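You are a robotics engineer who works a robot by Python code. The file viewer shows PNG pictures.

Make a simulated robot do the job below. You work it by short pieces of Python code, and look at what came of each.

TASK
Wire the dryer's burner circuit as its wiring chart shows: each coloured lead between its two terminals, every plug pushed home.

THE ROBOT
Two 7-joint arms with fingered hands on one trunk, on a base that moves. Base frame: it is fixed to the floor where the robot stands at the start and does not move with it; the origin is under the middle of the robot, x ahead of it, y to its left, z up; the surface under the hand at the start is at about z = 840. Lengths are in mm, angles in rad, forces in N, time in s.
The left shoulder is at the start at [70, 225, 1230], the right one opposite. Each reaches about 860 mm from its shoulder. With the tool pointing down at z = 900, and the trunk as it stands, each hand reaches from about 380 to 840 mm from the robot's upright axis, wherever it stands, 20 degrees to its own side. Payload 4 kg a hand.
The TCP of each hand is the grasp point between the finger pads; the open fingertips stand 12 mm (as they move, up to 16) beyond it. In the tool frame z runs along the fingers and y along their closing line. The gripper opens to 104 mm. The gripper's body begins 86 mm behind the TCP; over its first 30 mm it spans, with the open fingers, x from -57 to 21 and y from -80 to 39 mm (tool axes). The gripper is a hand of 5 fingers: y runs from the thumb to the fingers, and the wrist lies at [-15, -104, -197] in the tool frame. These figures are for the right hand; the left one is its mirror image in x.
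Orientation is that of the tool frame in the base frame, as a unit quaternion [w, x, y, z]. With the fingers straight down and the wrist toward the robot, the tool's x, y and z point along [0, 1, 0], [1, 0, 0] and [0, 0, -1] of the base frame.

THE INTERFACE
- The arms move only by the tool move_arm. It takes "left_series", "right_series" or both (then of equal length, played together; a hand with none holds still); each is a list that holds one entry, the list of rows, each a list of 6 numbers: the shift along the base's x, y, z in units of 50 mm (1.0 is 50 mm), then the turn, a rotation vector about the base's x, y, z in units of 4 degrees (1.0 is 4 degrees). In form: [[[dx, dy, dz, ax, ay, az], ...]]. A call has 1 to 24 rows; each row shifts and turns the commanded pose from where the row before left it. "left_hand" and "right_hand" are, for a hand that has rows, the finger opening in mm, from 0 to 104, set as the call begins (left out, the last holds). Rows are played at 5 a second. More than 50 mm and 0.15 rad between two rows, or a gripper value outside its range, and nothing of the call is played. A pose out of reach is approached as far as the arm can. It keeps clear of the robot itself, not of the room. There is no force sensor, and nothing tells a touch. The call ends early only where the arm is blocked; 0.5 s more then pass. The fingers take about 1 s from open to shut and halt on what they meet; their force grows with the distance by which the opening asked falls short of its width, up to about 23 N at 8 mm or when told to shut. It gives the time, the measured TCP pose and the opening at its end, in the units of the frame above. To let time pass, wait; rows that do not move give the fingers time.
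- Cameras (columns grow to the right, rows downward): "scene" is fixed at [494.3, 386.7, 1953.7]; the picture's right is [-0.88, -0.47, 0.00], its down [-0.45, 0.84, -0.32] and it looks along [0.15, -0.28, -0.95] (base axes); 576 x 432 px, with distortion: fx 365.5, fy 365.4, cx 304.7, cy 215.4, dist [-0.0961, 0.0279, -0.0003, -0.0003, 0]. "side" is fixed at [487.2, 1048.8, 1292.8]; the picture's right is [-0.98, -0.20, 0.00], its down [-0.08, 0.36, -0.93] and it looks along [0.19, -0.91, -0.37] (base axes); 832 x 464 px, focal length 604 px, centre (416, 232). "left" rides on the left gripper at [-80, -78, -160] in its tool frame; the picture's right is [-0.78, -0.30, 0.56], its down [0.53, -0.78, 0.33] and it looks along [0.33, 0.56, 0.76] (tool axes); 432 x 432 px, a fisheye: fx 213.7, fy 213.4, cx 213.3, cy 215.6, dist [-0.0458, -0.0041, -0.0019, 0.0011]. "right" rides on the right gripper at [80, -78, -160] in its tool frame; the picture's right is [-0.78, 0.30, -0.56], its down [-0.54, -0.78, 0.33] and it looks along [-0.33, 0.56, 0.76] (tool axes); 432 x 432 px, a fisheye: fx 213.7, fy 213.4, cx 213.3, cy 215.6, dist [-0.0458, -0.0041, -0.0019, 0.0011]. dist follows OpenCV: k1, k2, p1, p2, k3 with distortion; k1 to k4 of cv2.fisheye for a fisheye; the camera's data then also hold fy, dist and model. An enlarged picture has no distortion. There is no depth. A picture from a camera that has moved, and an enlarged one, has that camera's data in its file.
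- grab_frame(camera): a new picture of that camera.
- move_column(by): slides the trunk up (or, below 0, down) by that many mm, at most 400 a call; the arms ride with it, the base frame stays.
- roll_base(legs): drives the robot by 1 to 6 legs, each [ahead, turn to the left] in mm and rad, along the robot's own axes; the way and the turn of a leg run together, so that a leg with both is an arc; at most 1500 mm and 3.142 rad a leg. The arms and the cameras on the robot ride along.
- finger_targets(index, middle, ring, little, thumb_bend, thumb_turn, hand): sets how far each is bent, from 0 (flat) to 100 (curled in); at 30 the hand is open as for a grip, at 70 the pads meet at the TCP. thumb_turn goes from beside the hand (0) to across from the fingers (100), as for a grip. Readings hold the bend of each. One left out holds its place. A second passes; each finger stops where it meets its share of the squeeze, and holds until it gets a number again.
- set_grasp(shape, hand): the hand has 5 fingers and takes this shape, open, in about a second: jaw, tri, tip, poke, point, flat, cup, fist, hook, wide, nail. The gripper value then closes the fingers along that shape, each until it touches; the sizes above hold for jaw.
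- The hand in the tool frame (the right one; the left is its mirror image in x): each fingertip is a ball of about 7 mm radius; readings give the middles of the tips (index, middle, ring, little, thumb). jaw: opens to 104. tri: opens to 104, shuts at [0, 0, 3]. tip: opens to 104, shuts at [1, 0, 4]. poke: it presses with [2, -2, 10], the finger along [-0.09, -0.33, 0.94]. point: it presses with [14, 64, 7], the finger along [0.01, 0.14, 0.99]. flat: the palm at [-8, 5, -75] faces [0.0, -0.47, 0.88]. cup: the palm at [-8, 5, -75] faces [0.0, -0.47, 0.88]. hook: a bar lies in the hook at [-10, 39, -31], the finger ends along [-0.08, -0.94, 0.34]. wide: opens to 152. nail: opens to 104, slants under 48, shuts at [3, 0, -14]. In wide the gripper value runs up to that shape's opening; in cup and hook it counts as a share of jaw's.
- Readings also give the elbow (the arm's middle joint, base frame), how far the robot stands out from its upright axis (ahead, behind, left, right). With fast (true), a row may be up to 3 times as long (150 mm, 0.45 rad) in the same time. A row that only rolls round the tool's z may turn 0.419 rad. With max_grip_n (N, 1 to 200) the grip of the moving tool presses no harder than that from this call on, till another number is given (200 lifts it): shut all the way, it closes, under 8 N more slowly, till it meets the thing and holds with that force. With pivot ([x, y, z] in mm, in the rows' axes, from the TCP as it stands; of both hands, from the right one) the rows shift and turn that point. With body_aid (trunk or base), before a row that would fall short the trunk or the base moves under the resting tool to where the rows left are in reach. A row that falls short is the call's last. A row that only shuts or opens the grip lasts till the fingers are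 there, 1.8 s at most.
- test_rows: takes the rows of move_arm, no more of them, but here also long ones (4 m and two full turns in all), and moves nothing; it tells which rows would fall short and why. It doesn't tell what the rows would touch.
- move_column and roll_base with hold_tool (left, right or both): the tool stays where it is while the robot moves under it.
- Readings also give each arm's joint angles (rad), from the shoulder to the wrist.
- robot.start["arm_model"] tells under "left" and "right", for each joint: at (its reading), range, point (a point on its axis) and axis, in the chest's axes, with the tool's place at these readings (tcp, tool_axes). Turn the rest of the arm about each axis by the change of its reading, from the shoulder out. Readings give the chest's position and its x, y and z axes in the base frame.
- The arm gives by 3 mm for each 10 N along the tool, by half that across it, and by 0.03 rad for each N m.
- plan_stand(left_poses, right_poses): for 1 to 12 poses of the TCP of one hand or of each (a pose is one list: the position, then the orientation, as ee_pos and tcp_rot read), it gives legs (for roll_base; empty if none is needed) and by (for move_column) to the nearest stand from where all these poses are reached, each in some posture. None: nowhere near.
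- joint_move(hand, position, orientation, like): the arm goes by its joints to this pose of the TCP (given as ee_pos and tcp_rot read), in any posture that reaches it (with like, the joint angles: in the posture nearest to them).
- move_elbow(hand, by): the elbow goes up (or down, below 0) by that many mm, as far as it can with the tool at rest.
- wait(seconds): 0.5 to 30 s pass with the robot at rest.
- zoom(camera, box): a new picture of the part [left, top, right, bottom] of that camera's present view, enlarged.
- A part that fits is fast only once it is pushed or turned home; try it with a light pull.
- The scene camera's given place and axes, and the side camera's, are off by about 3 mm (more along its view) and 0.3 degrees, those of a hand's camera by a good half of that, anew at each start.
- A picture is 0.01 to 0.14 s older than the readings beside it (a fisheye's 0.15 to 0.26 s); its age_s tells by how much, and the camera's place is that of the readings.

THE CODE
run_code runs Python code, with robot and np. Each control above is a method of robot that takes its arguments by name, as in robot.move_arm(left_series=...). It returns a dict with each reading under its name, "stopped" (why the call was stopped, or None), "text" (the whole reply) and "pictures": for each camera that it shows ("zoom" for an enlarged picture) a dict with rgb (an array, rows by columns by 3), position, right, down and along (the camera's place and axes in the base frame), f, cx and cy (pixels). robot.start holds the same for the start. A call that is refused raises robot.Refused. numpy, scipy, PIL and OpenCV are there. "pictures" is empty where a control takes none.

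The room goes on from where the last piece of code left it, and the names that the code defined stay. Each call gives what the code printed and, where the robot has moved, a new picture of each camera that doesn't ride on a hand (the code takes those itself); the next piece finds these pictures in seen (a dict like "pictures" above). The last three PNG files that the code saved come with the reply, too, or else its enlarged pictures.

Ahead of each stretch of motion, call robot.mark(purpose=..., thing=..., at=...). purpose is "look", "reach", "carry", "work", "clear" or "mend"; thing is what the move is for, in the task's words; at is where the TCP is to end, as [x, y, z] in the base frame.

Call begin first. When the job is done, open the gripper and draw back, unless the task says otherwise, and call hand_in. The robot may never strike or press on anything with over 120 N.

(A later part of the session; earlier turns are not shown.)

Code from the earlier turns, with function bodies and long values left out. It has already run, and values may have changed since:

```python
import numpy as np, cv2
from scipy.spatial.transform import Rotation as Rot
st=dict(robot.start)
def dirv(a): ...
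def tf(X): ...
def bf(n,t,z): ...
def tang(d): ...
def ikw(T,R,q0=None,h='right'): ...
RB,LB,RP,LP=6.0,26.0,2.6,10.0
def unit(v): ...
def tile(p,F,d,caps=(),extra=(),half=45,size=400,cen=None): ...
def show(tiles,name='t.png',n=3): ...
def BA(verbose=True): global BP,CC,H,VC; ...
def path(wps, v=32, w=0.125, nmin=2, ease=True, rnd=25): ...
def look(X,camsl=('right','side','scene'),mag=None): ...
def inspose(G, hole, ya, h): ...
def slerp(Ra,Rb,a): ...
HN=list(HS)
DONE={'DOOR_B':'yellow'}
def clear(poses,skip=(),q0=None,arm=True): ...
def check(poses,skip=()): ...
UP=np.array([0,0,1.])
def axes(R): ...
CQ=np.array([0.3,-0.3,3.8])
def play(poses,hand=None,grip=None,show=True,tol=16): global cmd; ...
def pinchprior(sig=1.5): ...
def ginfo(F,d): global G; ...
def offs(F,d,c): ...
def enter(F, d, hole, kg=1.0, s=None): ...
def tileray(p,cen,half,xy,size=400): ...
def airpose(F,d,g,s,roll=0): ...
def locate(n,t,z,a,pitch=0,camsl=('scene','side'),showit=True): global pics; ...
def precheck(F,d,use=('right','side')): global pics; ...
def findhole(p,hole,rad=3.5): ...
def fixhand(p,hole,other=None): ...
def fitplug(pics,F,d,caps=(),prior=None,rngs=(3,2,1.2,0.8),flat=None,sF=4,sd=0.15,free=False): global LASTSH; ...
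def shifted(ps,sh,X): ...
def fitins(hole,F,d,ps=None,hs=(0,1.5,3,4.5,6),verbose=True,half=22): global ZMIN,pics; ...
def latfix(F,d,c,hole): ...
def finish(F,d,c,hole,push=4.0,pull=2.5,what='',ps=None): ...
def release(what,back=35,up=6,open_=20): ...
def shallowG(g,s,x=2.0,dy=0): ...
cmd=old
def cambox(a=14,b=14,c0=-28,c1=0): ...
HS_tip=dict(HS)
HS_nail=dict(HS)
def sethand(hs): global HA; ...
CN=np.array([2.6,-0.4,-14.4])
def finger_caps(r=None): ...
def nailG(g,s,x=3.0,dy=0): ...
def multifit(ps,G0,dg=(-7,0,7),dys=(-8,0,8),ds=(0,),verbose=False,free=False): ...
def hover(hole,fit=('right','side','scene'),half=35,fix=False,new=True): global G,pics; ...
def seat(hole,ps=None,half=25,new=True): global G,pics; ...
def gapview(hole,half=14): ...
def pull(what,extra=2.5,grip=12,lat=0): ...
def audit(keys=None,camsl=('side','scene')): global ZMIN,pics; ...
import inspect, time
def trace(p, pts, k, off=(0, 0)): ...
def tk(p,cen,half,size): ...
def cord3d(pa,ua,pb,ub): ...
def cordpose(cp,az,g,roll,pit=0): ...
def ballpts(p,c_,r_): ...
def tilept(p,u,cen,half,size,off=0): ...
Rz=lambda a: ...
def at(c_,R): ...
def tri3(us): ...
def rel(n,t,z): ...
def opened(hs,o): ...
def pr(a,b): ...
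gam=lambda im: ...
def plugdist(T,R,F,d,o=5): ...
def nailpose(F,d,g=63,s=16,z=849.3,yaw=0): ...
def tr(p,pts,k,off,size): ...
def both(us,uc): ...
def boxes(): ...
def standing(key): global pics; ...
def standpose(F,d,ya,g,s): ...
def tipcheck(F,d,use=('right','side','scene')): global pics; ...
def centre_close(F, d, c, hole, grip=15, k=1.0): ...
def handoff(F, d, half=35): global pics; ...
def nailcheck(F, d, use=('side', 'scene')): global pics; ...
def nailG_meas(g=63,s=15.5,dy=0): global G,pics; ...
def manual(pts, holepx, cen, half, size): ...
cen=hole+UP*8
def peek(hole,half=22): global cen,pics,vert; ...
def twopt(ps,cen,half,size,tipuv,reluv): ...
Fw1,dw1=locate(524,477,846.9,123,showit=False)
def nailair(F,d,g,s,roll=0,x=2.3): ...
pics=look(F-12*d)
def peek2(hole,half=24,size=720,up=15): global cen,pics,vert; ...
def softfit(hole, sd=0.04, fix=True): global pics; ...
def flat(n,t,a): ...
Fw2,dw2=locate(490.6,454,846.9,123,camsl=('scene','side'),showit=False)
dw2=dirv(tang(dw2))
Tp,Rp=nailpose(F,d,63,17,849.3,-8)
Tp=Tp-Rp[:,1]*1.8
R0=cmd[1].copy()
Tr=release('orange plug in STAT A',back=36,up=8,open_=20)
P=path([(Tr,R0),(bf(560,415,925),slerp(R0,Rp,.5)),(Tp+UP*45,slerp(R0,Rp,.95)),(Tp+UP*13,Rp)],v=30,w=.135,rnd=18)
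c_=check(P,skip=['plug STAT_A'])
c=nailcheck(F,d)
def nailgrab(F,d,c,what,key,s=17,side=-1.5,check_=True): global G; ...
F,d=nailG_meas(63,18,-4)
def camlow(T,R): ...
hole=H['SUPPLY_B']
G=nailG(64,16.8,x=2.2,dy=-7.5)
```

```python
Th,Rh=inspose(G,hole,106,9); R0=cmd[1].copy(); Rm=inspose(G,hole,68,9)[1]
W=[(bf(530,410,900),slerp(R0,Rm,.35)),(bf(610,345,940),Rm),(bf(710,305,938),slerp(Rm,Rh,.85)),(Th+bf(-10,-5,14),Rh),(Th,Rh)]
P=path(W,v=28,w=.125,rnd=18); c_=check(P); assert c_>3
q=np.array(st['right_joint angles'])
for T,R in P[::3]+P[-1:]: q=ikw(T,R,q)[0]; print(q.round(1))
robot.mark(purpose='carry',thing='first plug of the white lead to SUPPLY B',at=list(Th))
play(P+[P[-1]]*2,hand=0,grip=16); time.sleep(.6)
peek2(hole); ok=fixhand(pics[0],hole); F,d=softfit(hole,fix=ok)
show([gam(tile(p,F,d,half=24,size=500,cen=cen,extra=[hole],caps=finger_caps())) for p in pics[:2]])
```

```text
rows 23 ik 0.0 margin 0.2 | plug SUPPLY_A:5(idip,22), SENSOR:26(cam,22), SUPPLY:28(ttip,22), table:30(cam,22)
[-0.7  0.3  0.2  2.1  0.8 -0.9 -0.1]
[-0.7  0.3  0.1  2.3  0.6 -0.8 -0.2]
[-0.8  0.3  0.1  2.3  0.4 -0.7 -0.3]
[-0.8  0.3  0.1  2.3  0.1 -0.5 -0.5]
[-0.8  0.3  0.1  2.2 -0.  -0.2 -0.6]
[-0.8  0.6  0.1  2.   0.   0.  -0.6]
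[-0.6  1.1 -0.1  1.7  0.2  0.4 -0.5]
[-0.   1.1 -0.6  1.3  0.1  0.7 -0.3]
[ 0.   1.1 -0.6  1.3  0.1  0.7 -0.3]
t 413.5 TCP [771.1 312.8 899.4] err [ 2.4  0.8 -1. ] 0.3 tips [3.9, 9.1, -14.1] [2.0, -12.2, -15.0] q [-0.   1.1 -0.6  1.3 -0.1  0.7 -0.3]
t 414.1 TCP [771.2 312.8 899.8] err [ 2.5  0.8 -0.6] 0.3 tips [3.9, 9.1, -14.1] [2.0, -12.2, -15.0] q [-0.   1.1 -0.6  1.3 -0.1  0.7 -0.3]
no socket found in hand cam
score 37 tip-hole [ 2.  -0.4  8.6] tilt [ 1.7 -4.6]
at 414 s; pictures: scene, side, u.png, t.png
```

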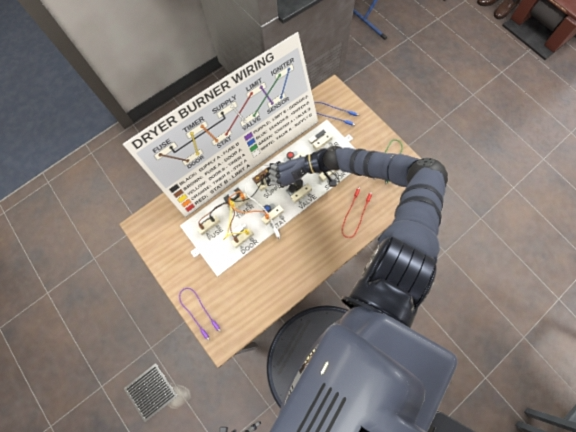

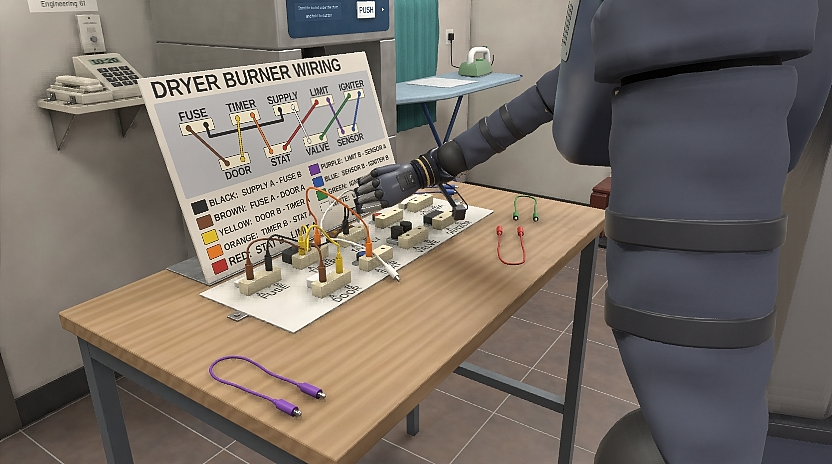

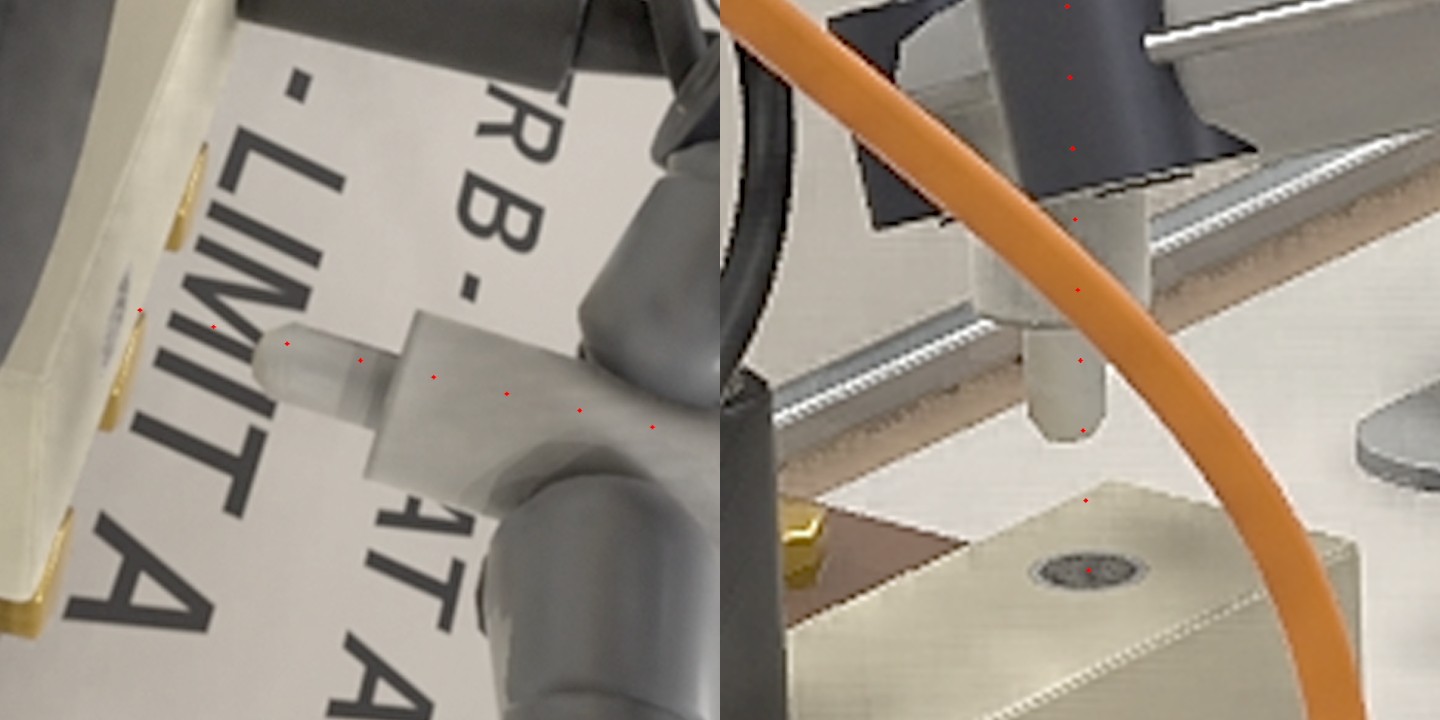

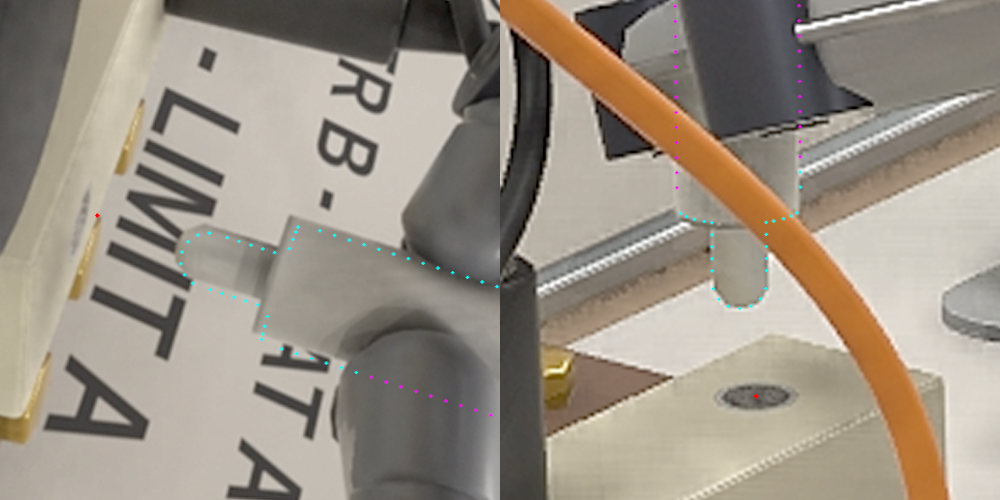

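```python
F,d,sh=manual([[(-10,(250,360)),(0,(392,395)),(9,(522,433))],[(-10,(1068,441)),(0,(1063,297))]],(117,318),cen,24,720); ginfo(F,d)
def start(F,d,hole,what,blk,kg=.5,grip=30):
    P,Tc,Ra=enter(F,d,hole,kg=kg); P2_=P[:-1]+[(Tc-UP*.5,Ra),(Tc-UP*2.5,Ra),(Tc-UP*3,Ra),(Tc-UP*3,Ra)]; c_=check(P2_,skip=[blk]); print('camera',camlow(Tc-UP*8,Ra)); assert c_>0
    robot.mark(purpose='work',thing='push the '+what,at=list(Tc-UP*10))
    play(P2_,hand=0,grip=grip); time.sleep(.6); peek(hole)
start(F,d,hole,'white plug into SUPPLY B','SUPPLY')
```

```text
tip-hole [1.2 0.1 9. ] tilt [ 1.2 -1.8] res [-0.1 -0.1  0.1  0.2  0.1 -0.1 -0.  -0.   0.   0.1 -0.   0.1]
gamma 64.5 dy -5.5 s 16.9 outward 1.9 tip dist 21.3
rows 10 ik 0.0 margin 1.14 | plug SUPPLY_A:4(idip,0), table:15(cam,8), VALVEc:17(tb,8), SUPPLYc:21(ttip,8)
camera (np.float64(9.3), array([591., 174., 850.]), 630)
t 416.6 TCP [769.8 312.7 886.2] err [2.8 0.  2.8] 0.3 tips [3.9, 8.9, -13.0] [2.0, -12.2, -15.3] q [ 0.   1.1 -0.6  1.2 -0.1  0.7 -0.3]
at 417 s; pictures: scene, side, t.png
```

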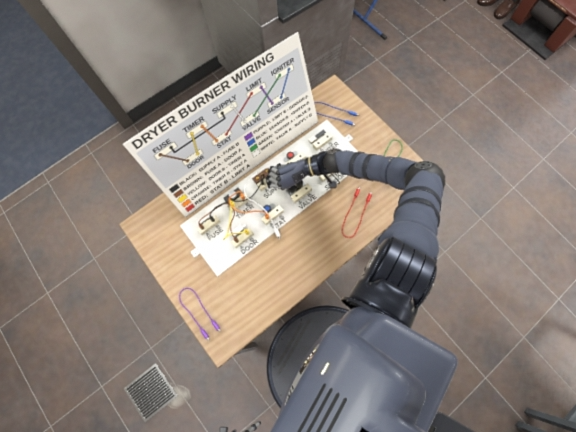

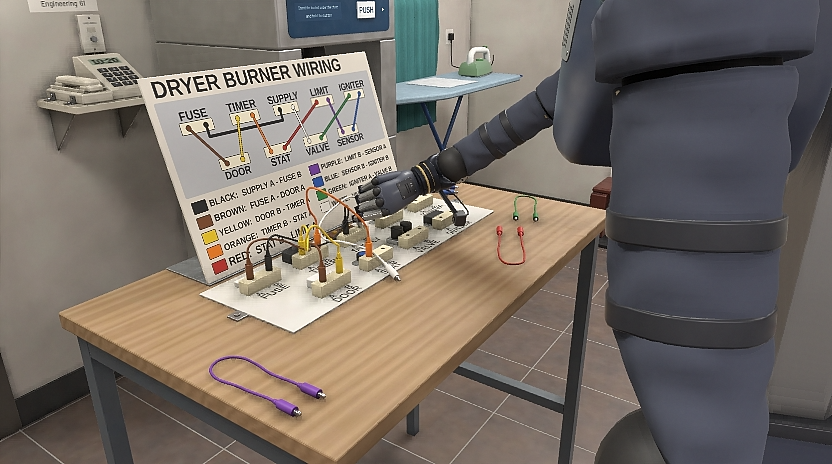

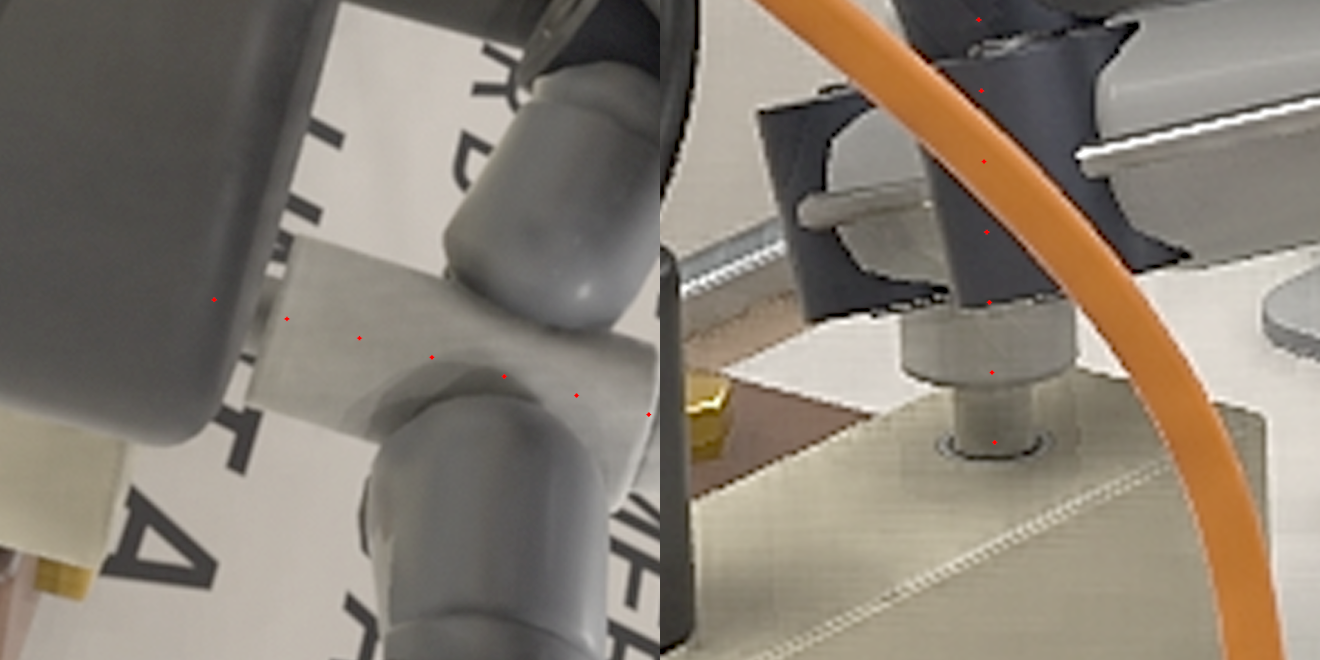

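```python
def home(depth,lat=(0,0),back=0.9):
    Ra=cmd[1]; f=Ra[:,2].copy(); f[2]=0; T1=cmd[0]-unit(f)*back+bf(lat[0],lat[1],0)
    play([(T1-UP*depth*a,Ra) for a in(.16,.38,.6,.81,1,1,1)]); time.sleep(.6); peek(hole)
home(10.3)
```

```text
t 418.3 TCP [770.2 311.8 878.9] err [ 4.  -0.5  5.8] 0.3 tips [3.9, 8.9, -13.0] [0.9, -10.2, -15.4] q [ 0.   1.  -0.6  1.2 -0.1  0.7 -0.3]
at 418 s; pictures: scene, side, t.png
```

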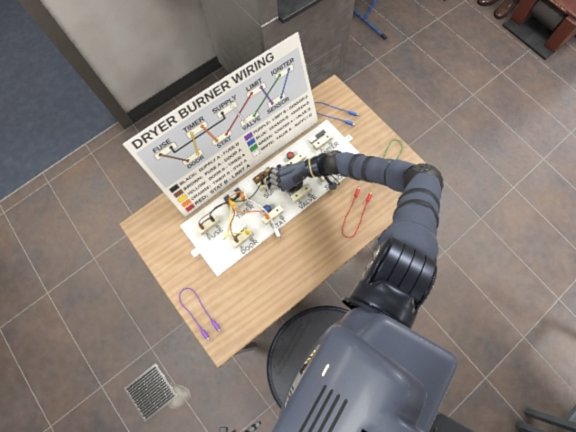

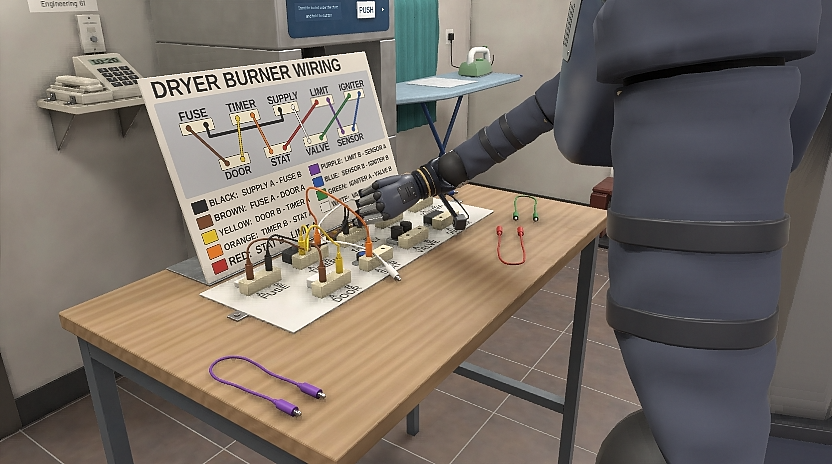

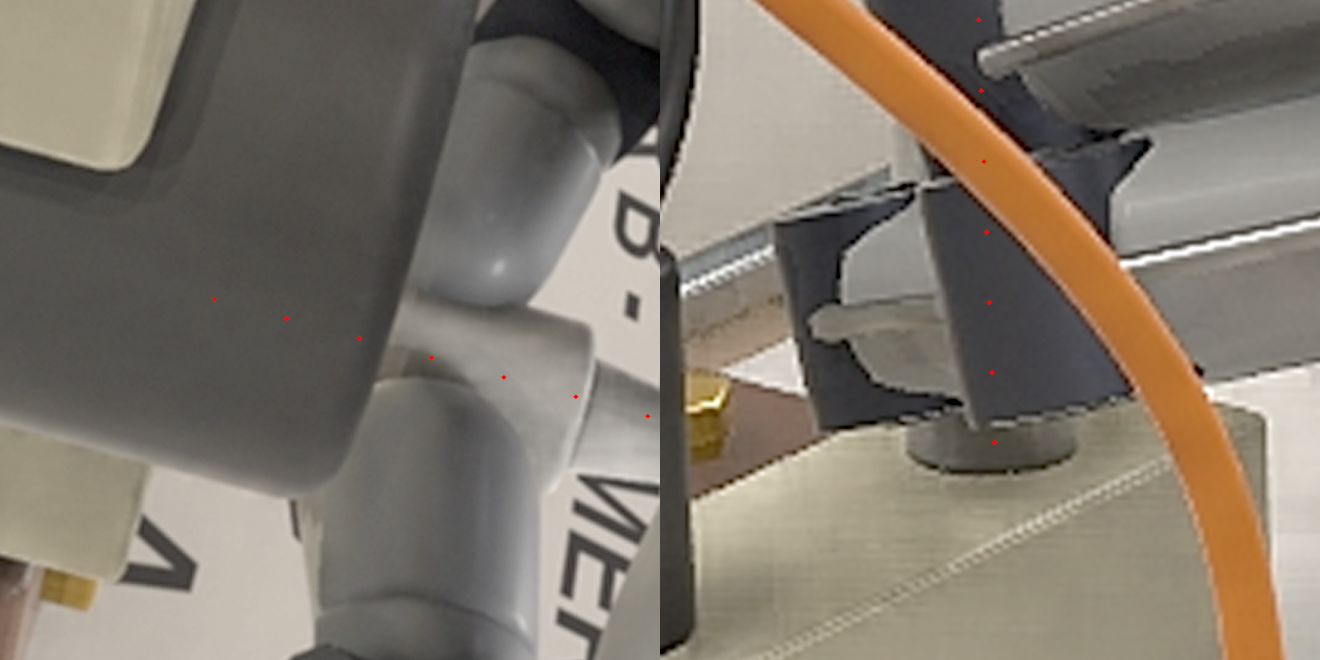

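```python
T1=cmd[0].copy(); Ra=cmd[1]
play([(T1-UP*.8,Ra),(T1-UP*1.2,Ra),(T1-UP*1.2,Ra)])
pull('white plug in SUPPLY B',extra=0.6,grip=14); peek(hole)
X=bf(680,370,890); ps=look(X,('side','scene'),mag=4.2); show([tile(p,None,None,half=115,size=850,cen=X) for p in ps],'u.png')
```

```text
t 419.0 TCP [770.2 311.8 878.9] err [ 4.  -0.5  7. ] 0.2 tips [3.9, 8.9, -13.0] [0.9, -10.2, -15.4] q [ 0.   1.  -0.6  1.2 -0.1  0.7 -0.3]
t 420.1 TCP [769.1 311.9 880.4] err [ 2.9 -0.4  0.1] 0.2 tips [3.9, 8.9, -13.0] [3.3, -11.3, -15.1] q [ 0.   1.  -0.6  1.2 -0.1  0.7 -0.3]
at 420 s; pictures: scene, side, t.png, u.png
```

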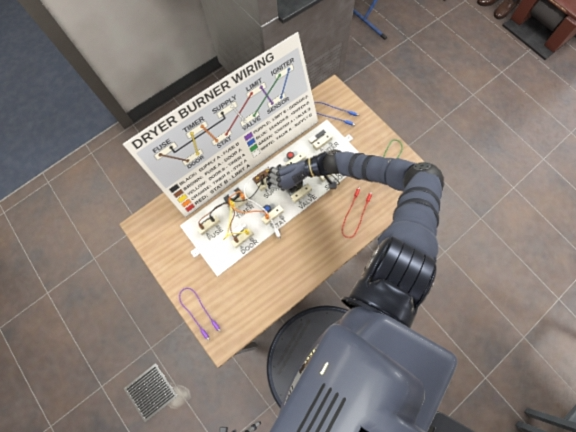

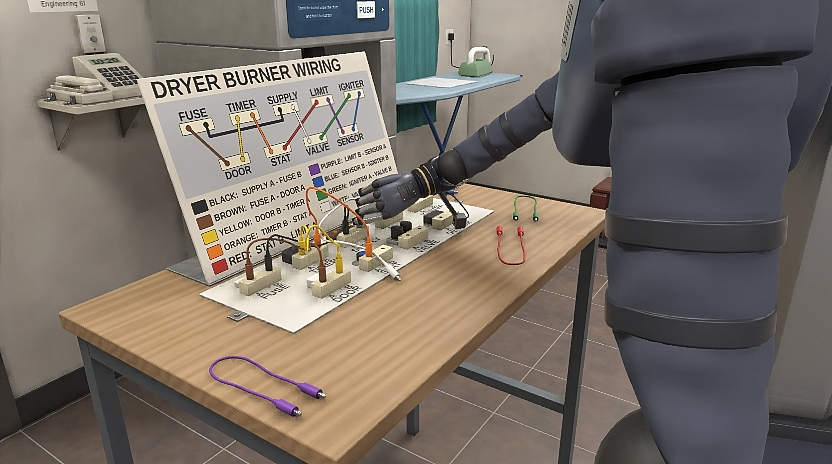

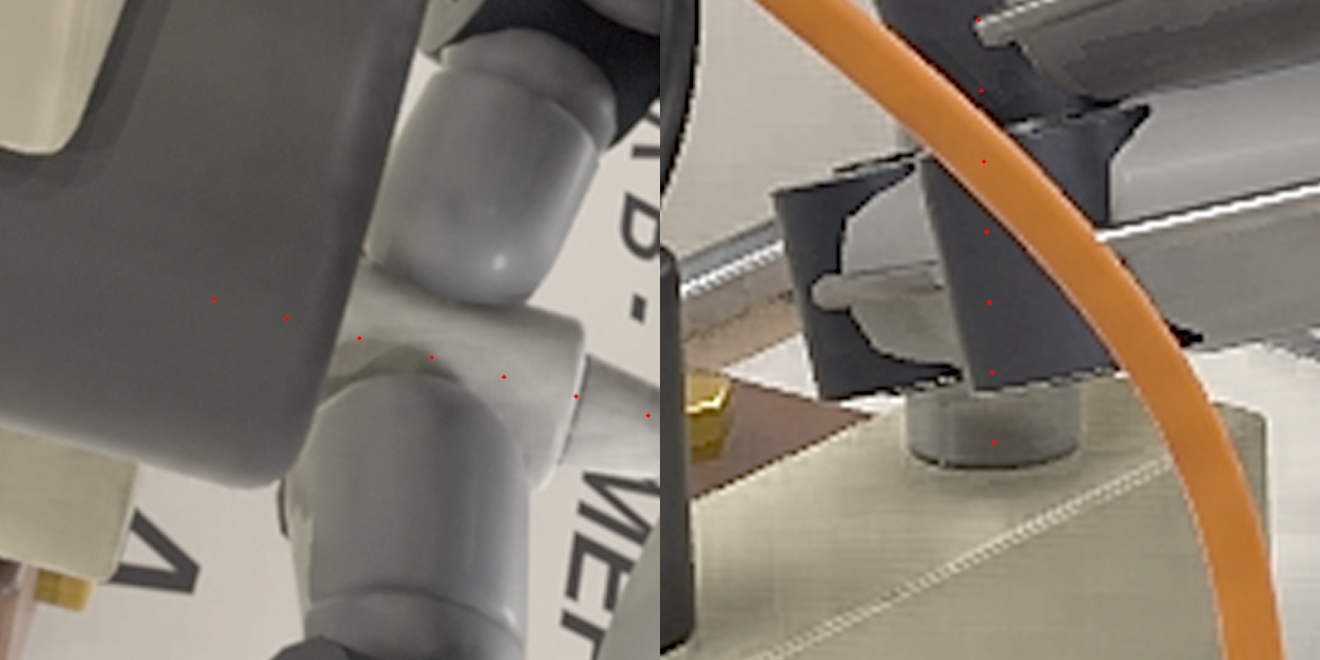

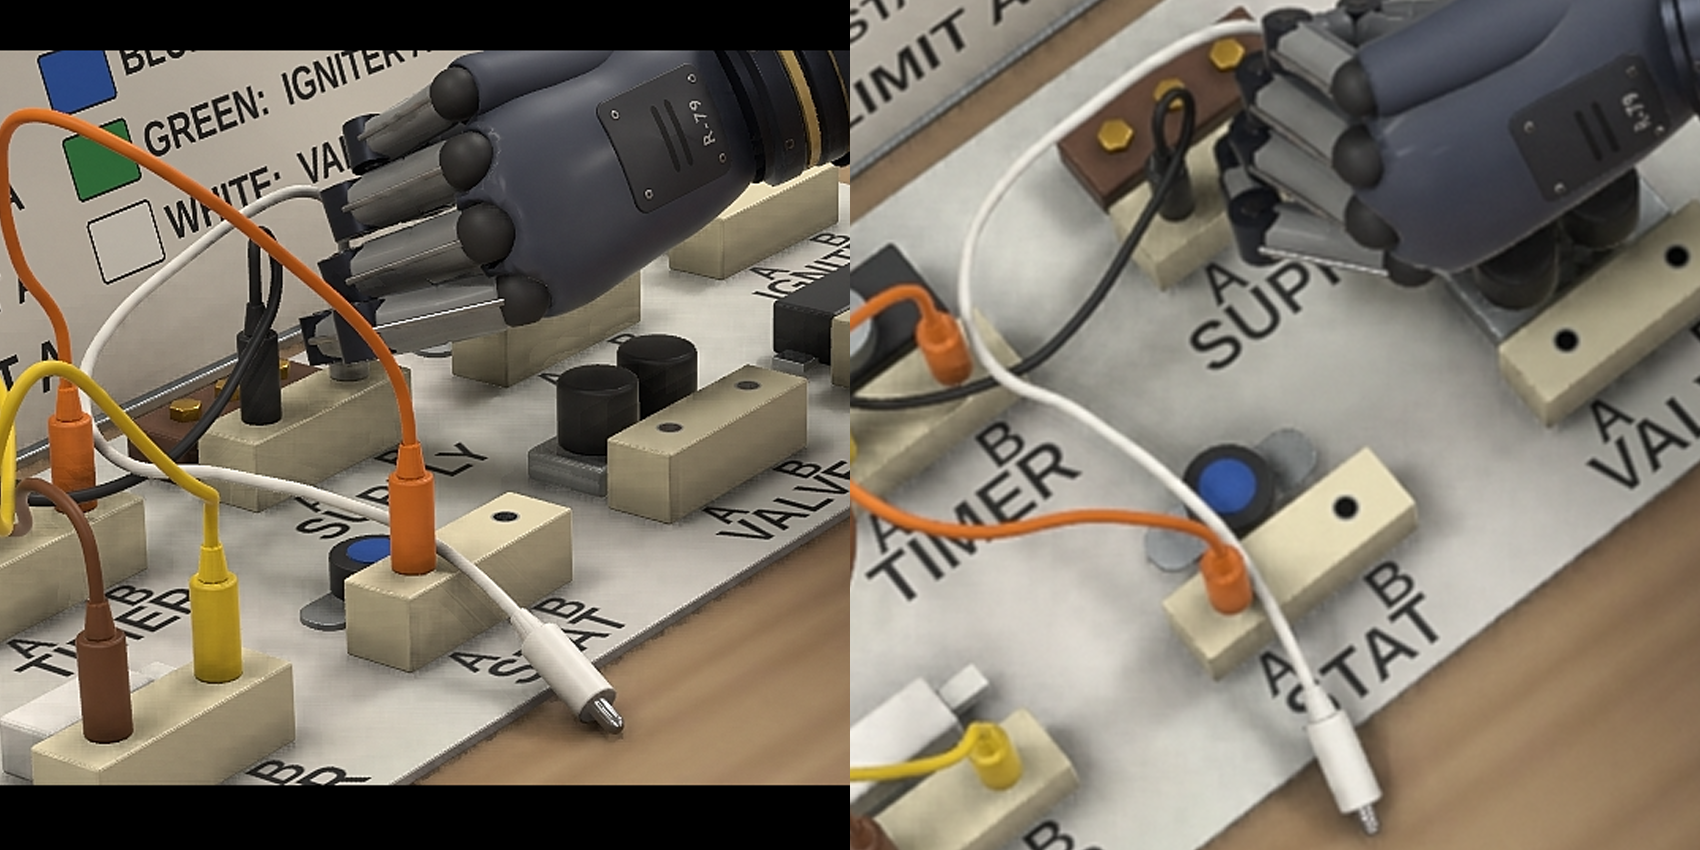

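```python
DONE['SUPPLY_B']=1
F,d=twopt(ps,X,115,850,[(619,729),(1372,833)],[(519,617),(1316,692)])
ks,kc=tk(ps[0],X,115,850),tk(ps[1],X,115,850)
KW=cord3d(ps[0],tr(ps[0],[(490,588),(445,548),(380,515),(300,488),(200,472),(130,465),(90,410),(110,320)],ks,0,850),ps[1],tr(ps[1],[(1316,692),(1290,635),(1262,580),(1220,522),(1150,462),(1080,412),(1020,385),(978,340),(965,280),(980,210),(1030,155),(1130,85)],kc,850,850))
M_=np.array([dirv(0),dirv(90),[0,0,1]])
def quick(T,R,hs,skip=()):
    A=np.array([hs[k] for k in HN],float); seg=lambda a,b:[A[HN.index(a)]*(1-u)+A[HN.index(b)]*u for u in(.33,.66)]
    nm=list(HN); ex=[]
    for a,b in(('mpip','mdip'),('rpip','rdip'),('lpip','ldip'),('lpip','lmcp'),('rpip','rmcp'),('ipip','imcp'),('idip','ipip'),('tip','tmcp')): ex+=seg(a,b); nm+=[a+'-'+b]*2
    A=np.vstack([A,ex]); X=(T+A[:,:3]@R.T)@M_.T; r_=A[:,3]; fl=np.where((X[:,0]>608)&(X[:,1]>16)&(X[:,1]<640),845,841); D=X[:,2]-r_-fl; D[[0,4]]+=2; j=D.argmin(); w=(D[j],'floor',nm[j])
    for k,(lo,hi) in boxes().items():
        if k in skip: continue
        v=np.linalg.norm(np.maximum(np.maximum(np.array(lo)-X,X-np.array(hi)),0),axis=1)-r_; j=v.argmin()
        if v[j]<w[0]: w=(v[j],k,nm[j])
    return w
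def skewpose(F,d,g,s,yaw,roll,shape):
    R=airpose(F,d,g,s,roll)[1]; dt=R.T@d; outw=R@np.array([-np.sign(dt[0])*dt[2],0,abs(dt[0])]); R=Rot.from_rotvec(-outw*np.radians(yaw)).as_matrix()@R
    return (F-s*d-outw*2.3-R@CN,R) if shape=='nail' else (F-s*d-R@CQ,R)
for shape,hs in(('nail',opened(HS_nail,5)),('tip',opened(HS_tip,5))):
    res=[]
    for g in(50,57,64,70,80,95):
        b=max(((quick(*skewpose(F,d,g,16,yaw,roll,shape),hs),yaw,roll) for yaw in(-30,-20,-10,0,10,20,30) for roll in(-20,-10,0,10,20)),key=lambda a:min(a[0][0],4)-abs(a[1])*.05)
        print(shape,g,round(b[0][0],1),b[0][1:],'yaw',b[1],'roll',b[2])
```

```text
plug [592.9 412.5 846.9] 164.8 -23.1 [63, 63] 0.06
[635.2 400.9 864.5] 0.23
[652.5 397.4 870.4] 0.31
[675.  396.6 874.2] 0.02
[698.1 401.2 878.1] 0.56
[726.4 409.7 879.2] 0.18
[807.  350.7 842.4] 0.06
[790.  384.  874.6] 0.02
[751.  415.  919.5] 0.11
nail 50 2.8 ('floor', 'tip') yaw 30 roll -20
nail 57 5.1 ('STAT', 'ldip') yaw 30 roll -10
nail 64 5.2 ('floor', 'ttip') yaw 30 roll -10
nail 70 5.3 ('floor', 'ttip') yaw 30 roll -10
nail 80 4.3 ('floor', 'ttip') yaw 20 roll -10
nail 95 4.3 ('floor', 'idip') yaw 0 roll 0
tip 50 4.3 ('floor', 'ttip') yaw 30 roll -10
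tip 57 4.3 ('floor', 'ttip') yaw 30 roll -10
tip 64 4.4 ('floor', 'ttip') yaw 30 roll -10
tip 70 4.3 ('plug STAT_A', 'ldip') yaw 20 roll 0
tip 80 5.0 ('floor', 'ttip') yaw 0 roll -10
tip 95 5.0 ('floor', 'ttip') yaw 0 roll -10
at 420 s; pictures: none, as the robot has not moved
```

```python
hs=opened(HS_nail,5)
for yaw in(18,22,25,28):
    for g in(58,63):
        o=[(quick(*skewpose(F,d,g,s,yaw,roll,'nail'),hs),s,roll) for s in(14,16,18) for roll in(-15,-10,-5,0)]; b=max(o,key=lambda a:a[0][0])
        print(yaw,g,round(b[0][0],1),b[0][1:],'s',b[1],'roll',b[2])
T_,R_=skewpose(F,d,62,16,25,-10,'nail'); print(tf(R_[:,1]).round(2),tang(R_[:,1]),R_.T@d); clear([(T_,R_)])
for k in('ipip','mpip','rpip','lpip','ldip','imcp','lmcp'): print(k,tf(T_+R_@np.array(hs[k][:3])).round())
```

```text
18 58 -1.4 ('plug STAT_A', 'ldip') s 14 roll 0
18 63 -0.8 ('plug STAT_A', 'ldip') s 14 roll 0
22 58 1.9 ('plug STAT_A', 'ldip') s 14 roll -5
22 63 2.8 ('plug STAT_A', 'ldip') s 14 roll 0
25 58 3.8 ('floor', 'ttip') s 14 roll -10
25 63 5.1 ('plug STAT_A', 'ldip') s 14 roll -5
28 58 4.9 ('floor', 'ttip') s 16 roll -10
28 63 5.8 ('floor', 'idip') s 16 roll -5
[-0.2   0.98 -0.02] 101.61416528188067 [0.8  0.42 0.43]
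rows 1 ik 0.0 margin 0.88 | plug STAT_A:3(ldip,0), STAT:7(rdip,0), table:9(idip,0), DOOR:16(lpip,0)
ipip [596. 453. 880.]
mpip [612. 444. 868.]
rpip [629. 448. 872.]
lpip [647. 446. 881.]
ldip [648. 423. 884.]
imcp [596. 454. 922.]
lmcp [650. 458. 923.]
at 420 s; pictures: none, as the robot has not moved
```

```python
Tp,Rp=skewpose(F,d,61,15.5,24,-6,'nail'); Rq_=airpose(F,d,61,15.5,-6)[1]; dt=Rq_.T@d; outw=Rq_@np.array([-dt[2],0,dt[0]])
R0=cmd[1].copy(); Tr=release('white plug in SUPPLY B',back=38,up=12,open_=19); sethand(opened(HS_nail,5))
Rm=inspose(G,hole,80,9)[1]
P=path([(Tr,R0),(bf(665,315,935),Rm),(bf(585,370,925),slerp(Rm,Rp,.6)),(Tp-outw*40,Rp),(Tp-outw*10,Rp)],v=30,w=.135,rnd=18); c_=check(P,skip=['plug SUPPLY_B']); sethand(HS_nail); assert c_>2
play(P[:3]); time.sleep(.3); audit(['SUPPLY_B','SUPPLY_A'])
robot.mark(purpose='reach',thing='second plug of the white lead',at=list(Tp)); play(P[3:]+[P[-1]]*2,hand=22); time.sleep(.6)
pics=look(F-12*d); F,d,n,e=fitplug(pics,F,d,caps=finger_caps(),free=True); print(tf(F).round(1),round(tang(d),1),round(np.degrees(np.arcsin(d[2])),1))
c=nailcheck(F,d); offs(F,d,c)
```

```text
t 421.0 TCP [771.2 310.6 881.9] err [ 3.3 -1.4  1.5] 0.2 tips [3.3, 16.1, -12.8] [3.0, -18.3, -14.5] q [ 0.   1.  -0.6  1.2 -0.1  0.7 -0.3]
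rows 17 ik 0.0 margin 0.34 | plug STAT_A:4(ldip,16), STAT:15(rdip,16), plug SUPPLY_A:16(idip,0), table:16(idip,16)
t 422.1 TCP [719.3 306.2 918.7] err [4.9 1.  2.1] 0.5 tips [3.1, 17.1, -13.3] [2.1, -16.3, -15.0] q [-0.4  1.1 -0.2  1.6  0.2  0.5 -0.5]
SUPPLY_B front-hole [ 0.01  0.01 -0.16] tilt(n,t) [ 2.9 -2. ] sh [0. 0.] scores [(45, -0.2), (44, -0.2)]
SUPPLY_A front-hole [ 0.08 -0.1  -0.34] tilt(n,t) [-0.1  0.5] sh [0. 0.] scores [(58, -0.3), (57, -0.4)]
t 425.3 TCP [605.4 407.4 849.6] err [ 2.4 -0.9 -0. ] 0.2 tips [2.5, 17.6, -13.6] [1.5, -19.2, -14.9] q [ 0.2  0.9 -0.6  1.6  1.5 -1.1 -1.2]
[593.  412.  846.7] 165.6 -25.0
tip shift [-0.6 -0.6  1.4] [-0.5 -0.2] edges 59
outward 11.1 y 0.8 s 18.9
at 425 s; pictures: scene, side, t.png
```

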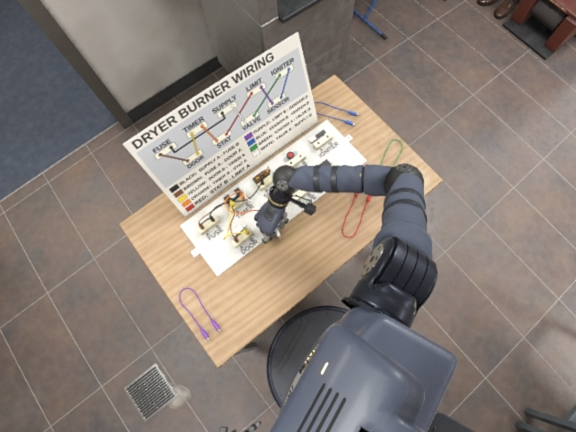

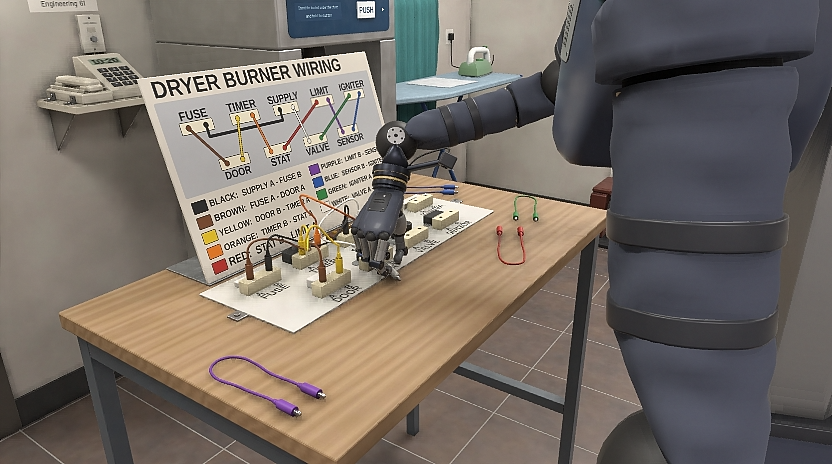

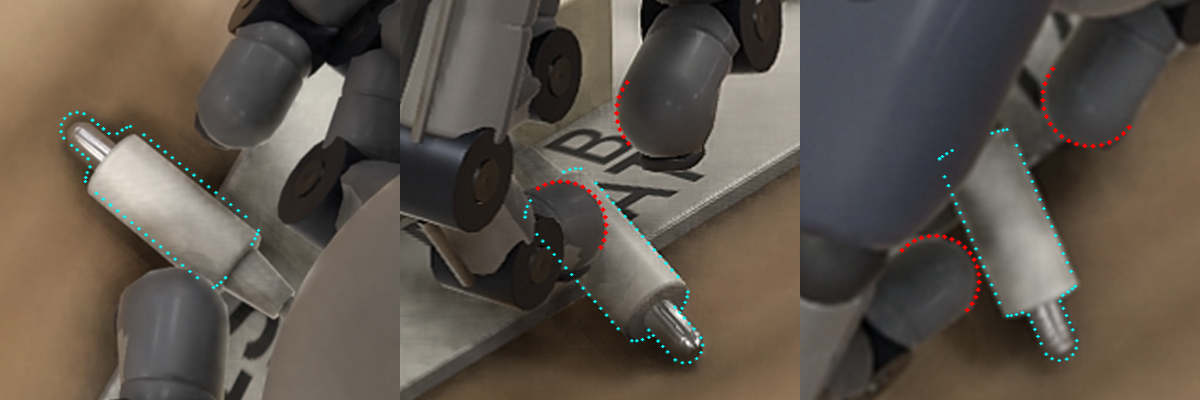

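```python
def goin(F,d,c,s,x=2.2):
    R=cmd[1]; dt=R.T@d; outw=R@unit(np.array([-np.sign(dt[0])*dt[2],0,abs(dt[0])])); D=F-s*d-outw*x-c; T0=cmd[0].copy()
    P=[(T0+D*a,R) for a in(.4,.8,1,1)]; play(P); time.sleep(.5)
    global pics
    pics=look(F-12*d); F,d,n,e=fitplug(pics,F,d,caps=finger_caps(),free=True); print(tf(F).round(1),round(tang(d),1),round(np.degrees(np.arcsin(d[2])),1)); ginfo(F,d)
    c=nailcheck(F,d); offs(F,d,c); return F,d,c
F,d,c=goin(F,d,c,15.5)
```

```text
t 426.2 TCP [606.6 408.9 840.5] err [ 2.2 -1.   1.1] 0.2 tips [2.5, 17.6, -13.6] [1.5, -19.2, -14.9] q [ 0.2  0.9 -0.6  1.6  1.5 -1.1 -1.2]
[593.  412.1 846.7] 165.5 -25.0
gamma 58.9 dy 23.1 s 15.5 outward 1.6 tip dist 36.8
tip shift [-1.4  0.5  1.9] [-0.4 -0.1] edges 55
outward 3.7 y -0.9 s 14.9
at 426 s; pictures: scene, side, t.png
```

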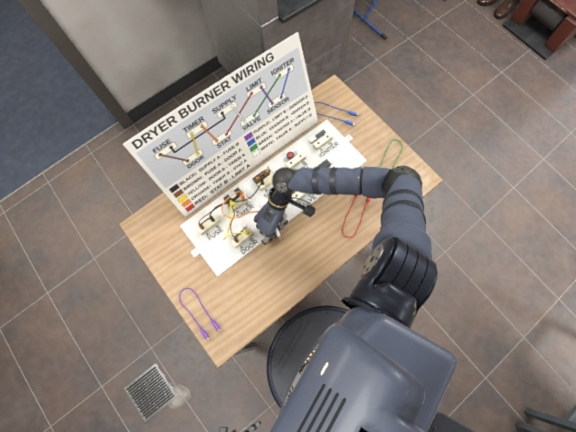

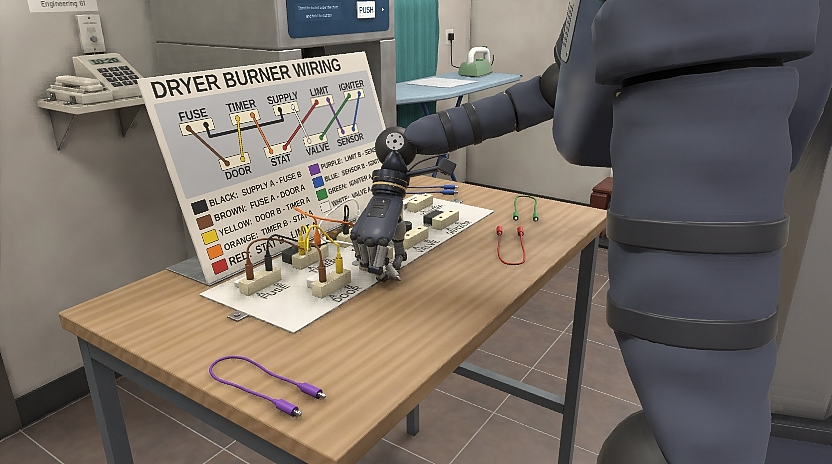

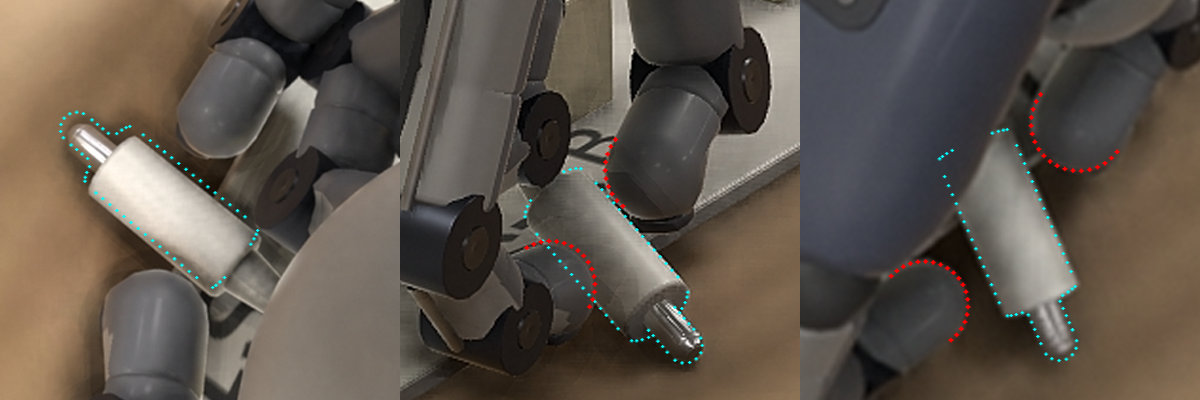

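```python
T1=cmd[0]+outw*1.5-d*.8-cmd[1][:,1]*.5; R1=cmd[1].copy()
play([(T1,R1)]*1); play([(T1,R1)]*4,hand=0,grip=7)
robot.mark(purpose='carry',thing='second plug of the white lead to VALVE A',at=list(H['VALVE_A']+UP*25))
P=path([(T1+bf(-4,2,14),R1),(T1+bf(-16,-6,44),Rz(-8)@R1)],v=13,rnd=8); check(P); play(P+[P[-1]]*2,hand=0,grip=16); time.sleep(.6)
F,d=nailG_meas(61,16,8)
```

```text
t 427.0 TCP [607.2 408.8 840.1] err [ 1.4 -0.4  1.7] 0.3 tips [2.5, 17.6, -13.6] [1.5, -19.2, -14.9] q [ 0.2  0.9 -0.6  1.6  1.5 -1.1 -1.2]
t 428.7 TCP [606.4 409.5 839.4] err [0.5 0.3 1. ] 0.2 tips [2.1, 10.3, -13.6] [2.2, -12.0, -16.1] q [ 0.2  0.9 -0.6  1.6  1.5 -1.1 -1.2]
rows 6 ik 0.0 margin 0.7 | plug STAT_A:6(ldip,0), STAT:9(ldip,0), table:11(idip,0), DOOR:14(lpip,0)
t 430.8 TCP [593.9 401.3 883.1] err [ 4.  -2.   0.7] 0.3 tips [3.1, 9.1, -13.9] [2.8, -11.2, -15.6] q [ 0.1  1.1 -0.6  1.8  1.5 -1.  -0.9]
score 54 gamma 64.2 dy 3.3 s 16.8 outward 2.6 tip dist 20.3
(array([17.  , -0.42, -5.12]), array([0.9 , 0.06, 0.43])) [ 1.58 -1.2 ]
at 431 s; pictures: scene, side, t.png
```

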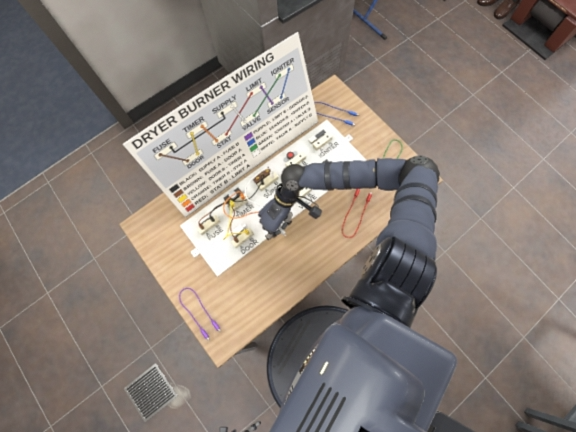

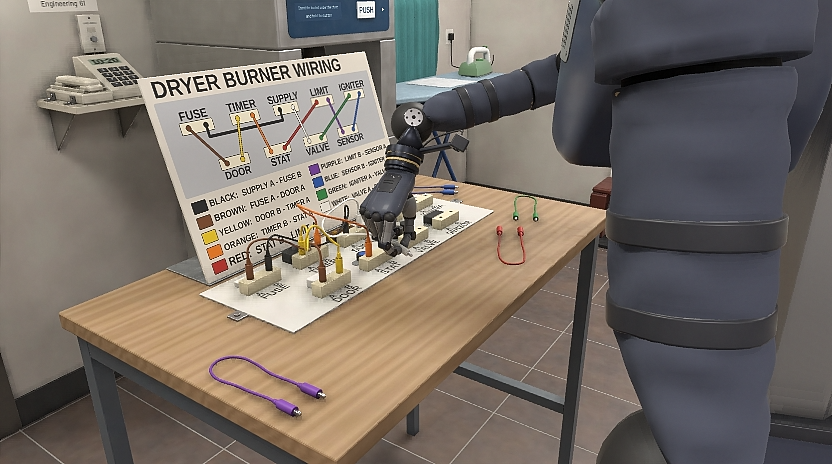

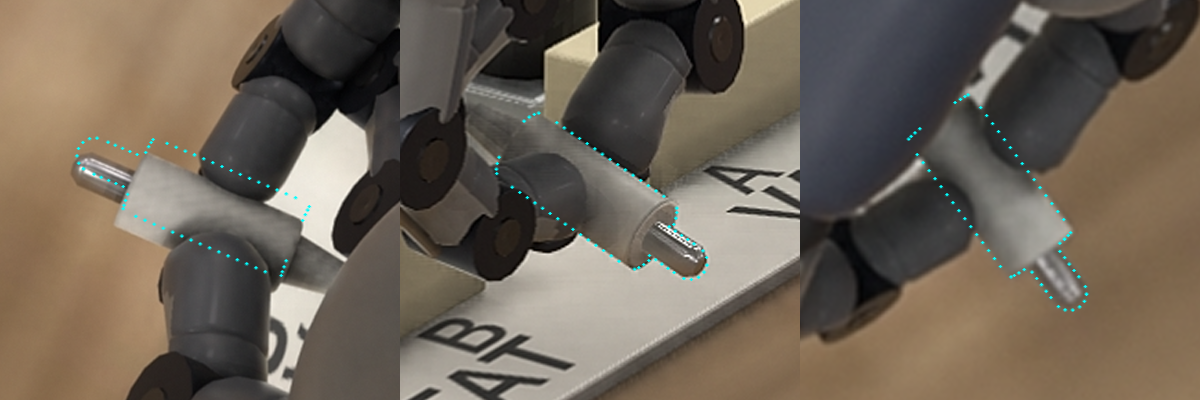

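```python
hole=H['VALVE_A']; G=nailG(64,17,x=2.3,dy=2); Th,Rh=inspose(G,hole,86,8); R0=cmd[1].copy()
clear([inspose(G,hole,86,-LP-3)],skip=['VALVE'])
W=[(bf(600,345,915),slerp(R0,Rh,.5)),(bf(648,295,916),slerp(R0,Rh,.95)),(Th,Rh)]
P=path(W,v=20,w=.12,rnd=14); c_=check(P); assert c_>3
robot.mark(purpose='carry',thing='second plug of the white lead to VALVE A',at=list(Th))
play(P+[P[-1]]*2); time.sleep(.6)
peek2(hole)
```

```text
rows 1 ik 0.0 margin 0.59 | VALVEc:13(itip,0), STAT:22(ipip,0), table:22(cam,0), STATc:39(idip,0)
rows 13 ik 0.0 margin 0.38 | plug STAT_A:23(lpip,0), VALVEc:26(itip,12), VALVE:28(itip,12), STAT:38(idip,12)
t 433.9 TCP [670.6 288.5 900.4] err [ 2.9 -0.5  1. ] 0.4 tips [3.8, 8.5, -14.4] [4.2, -12.6, -14.8] q [-0.7  0.9  0.1  1.8  0.1  0.1 -0.7]
at 434 s; pictures: scene, side, u.png
```

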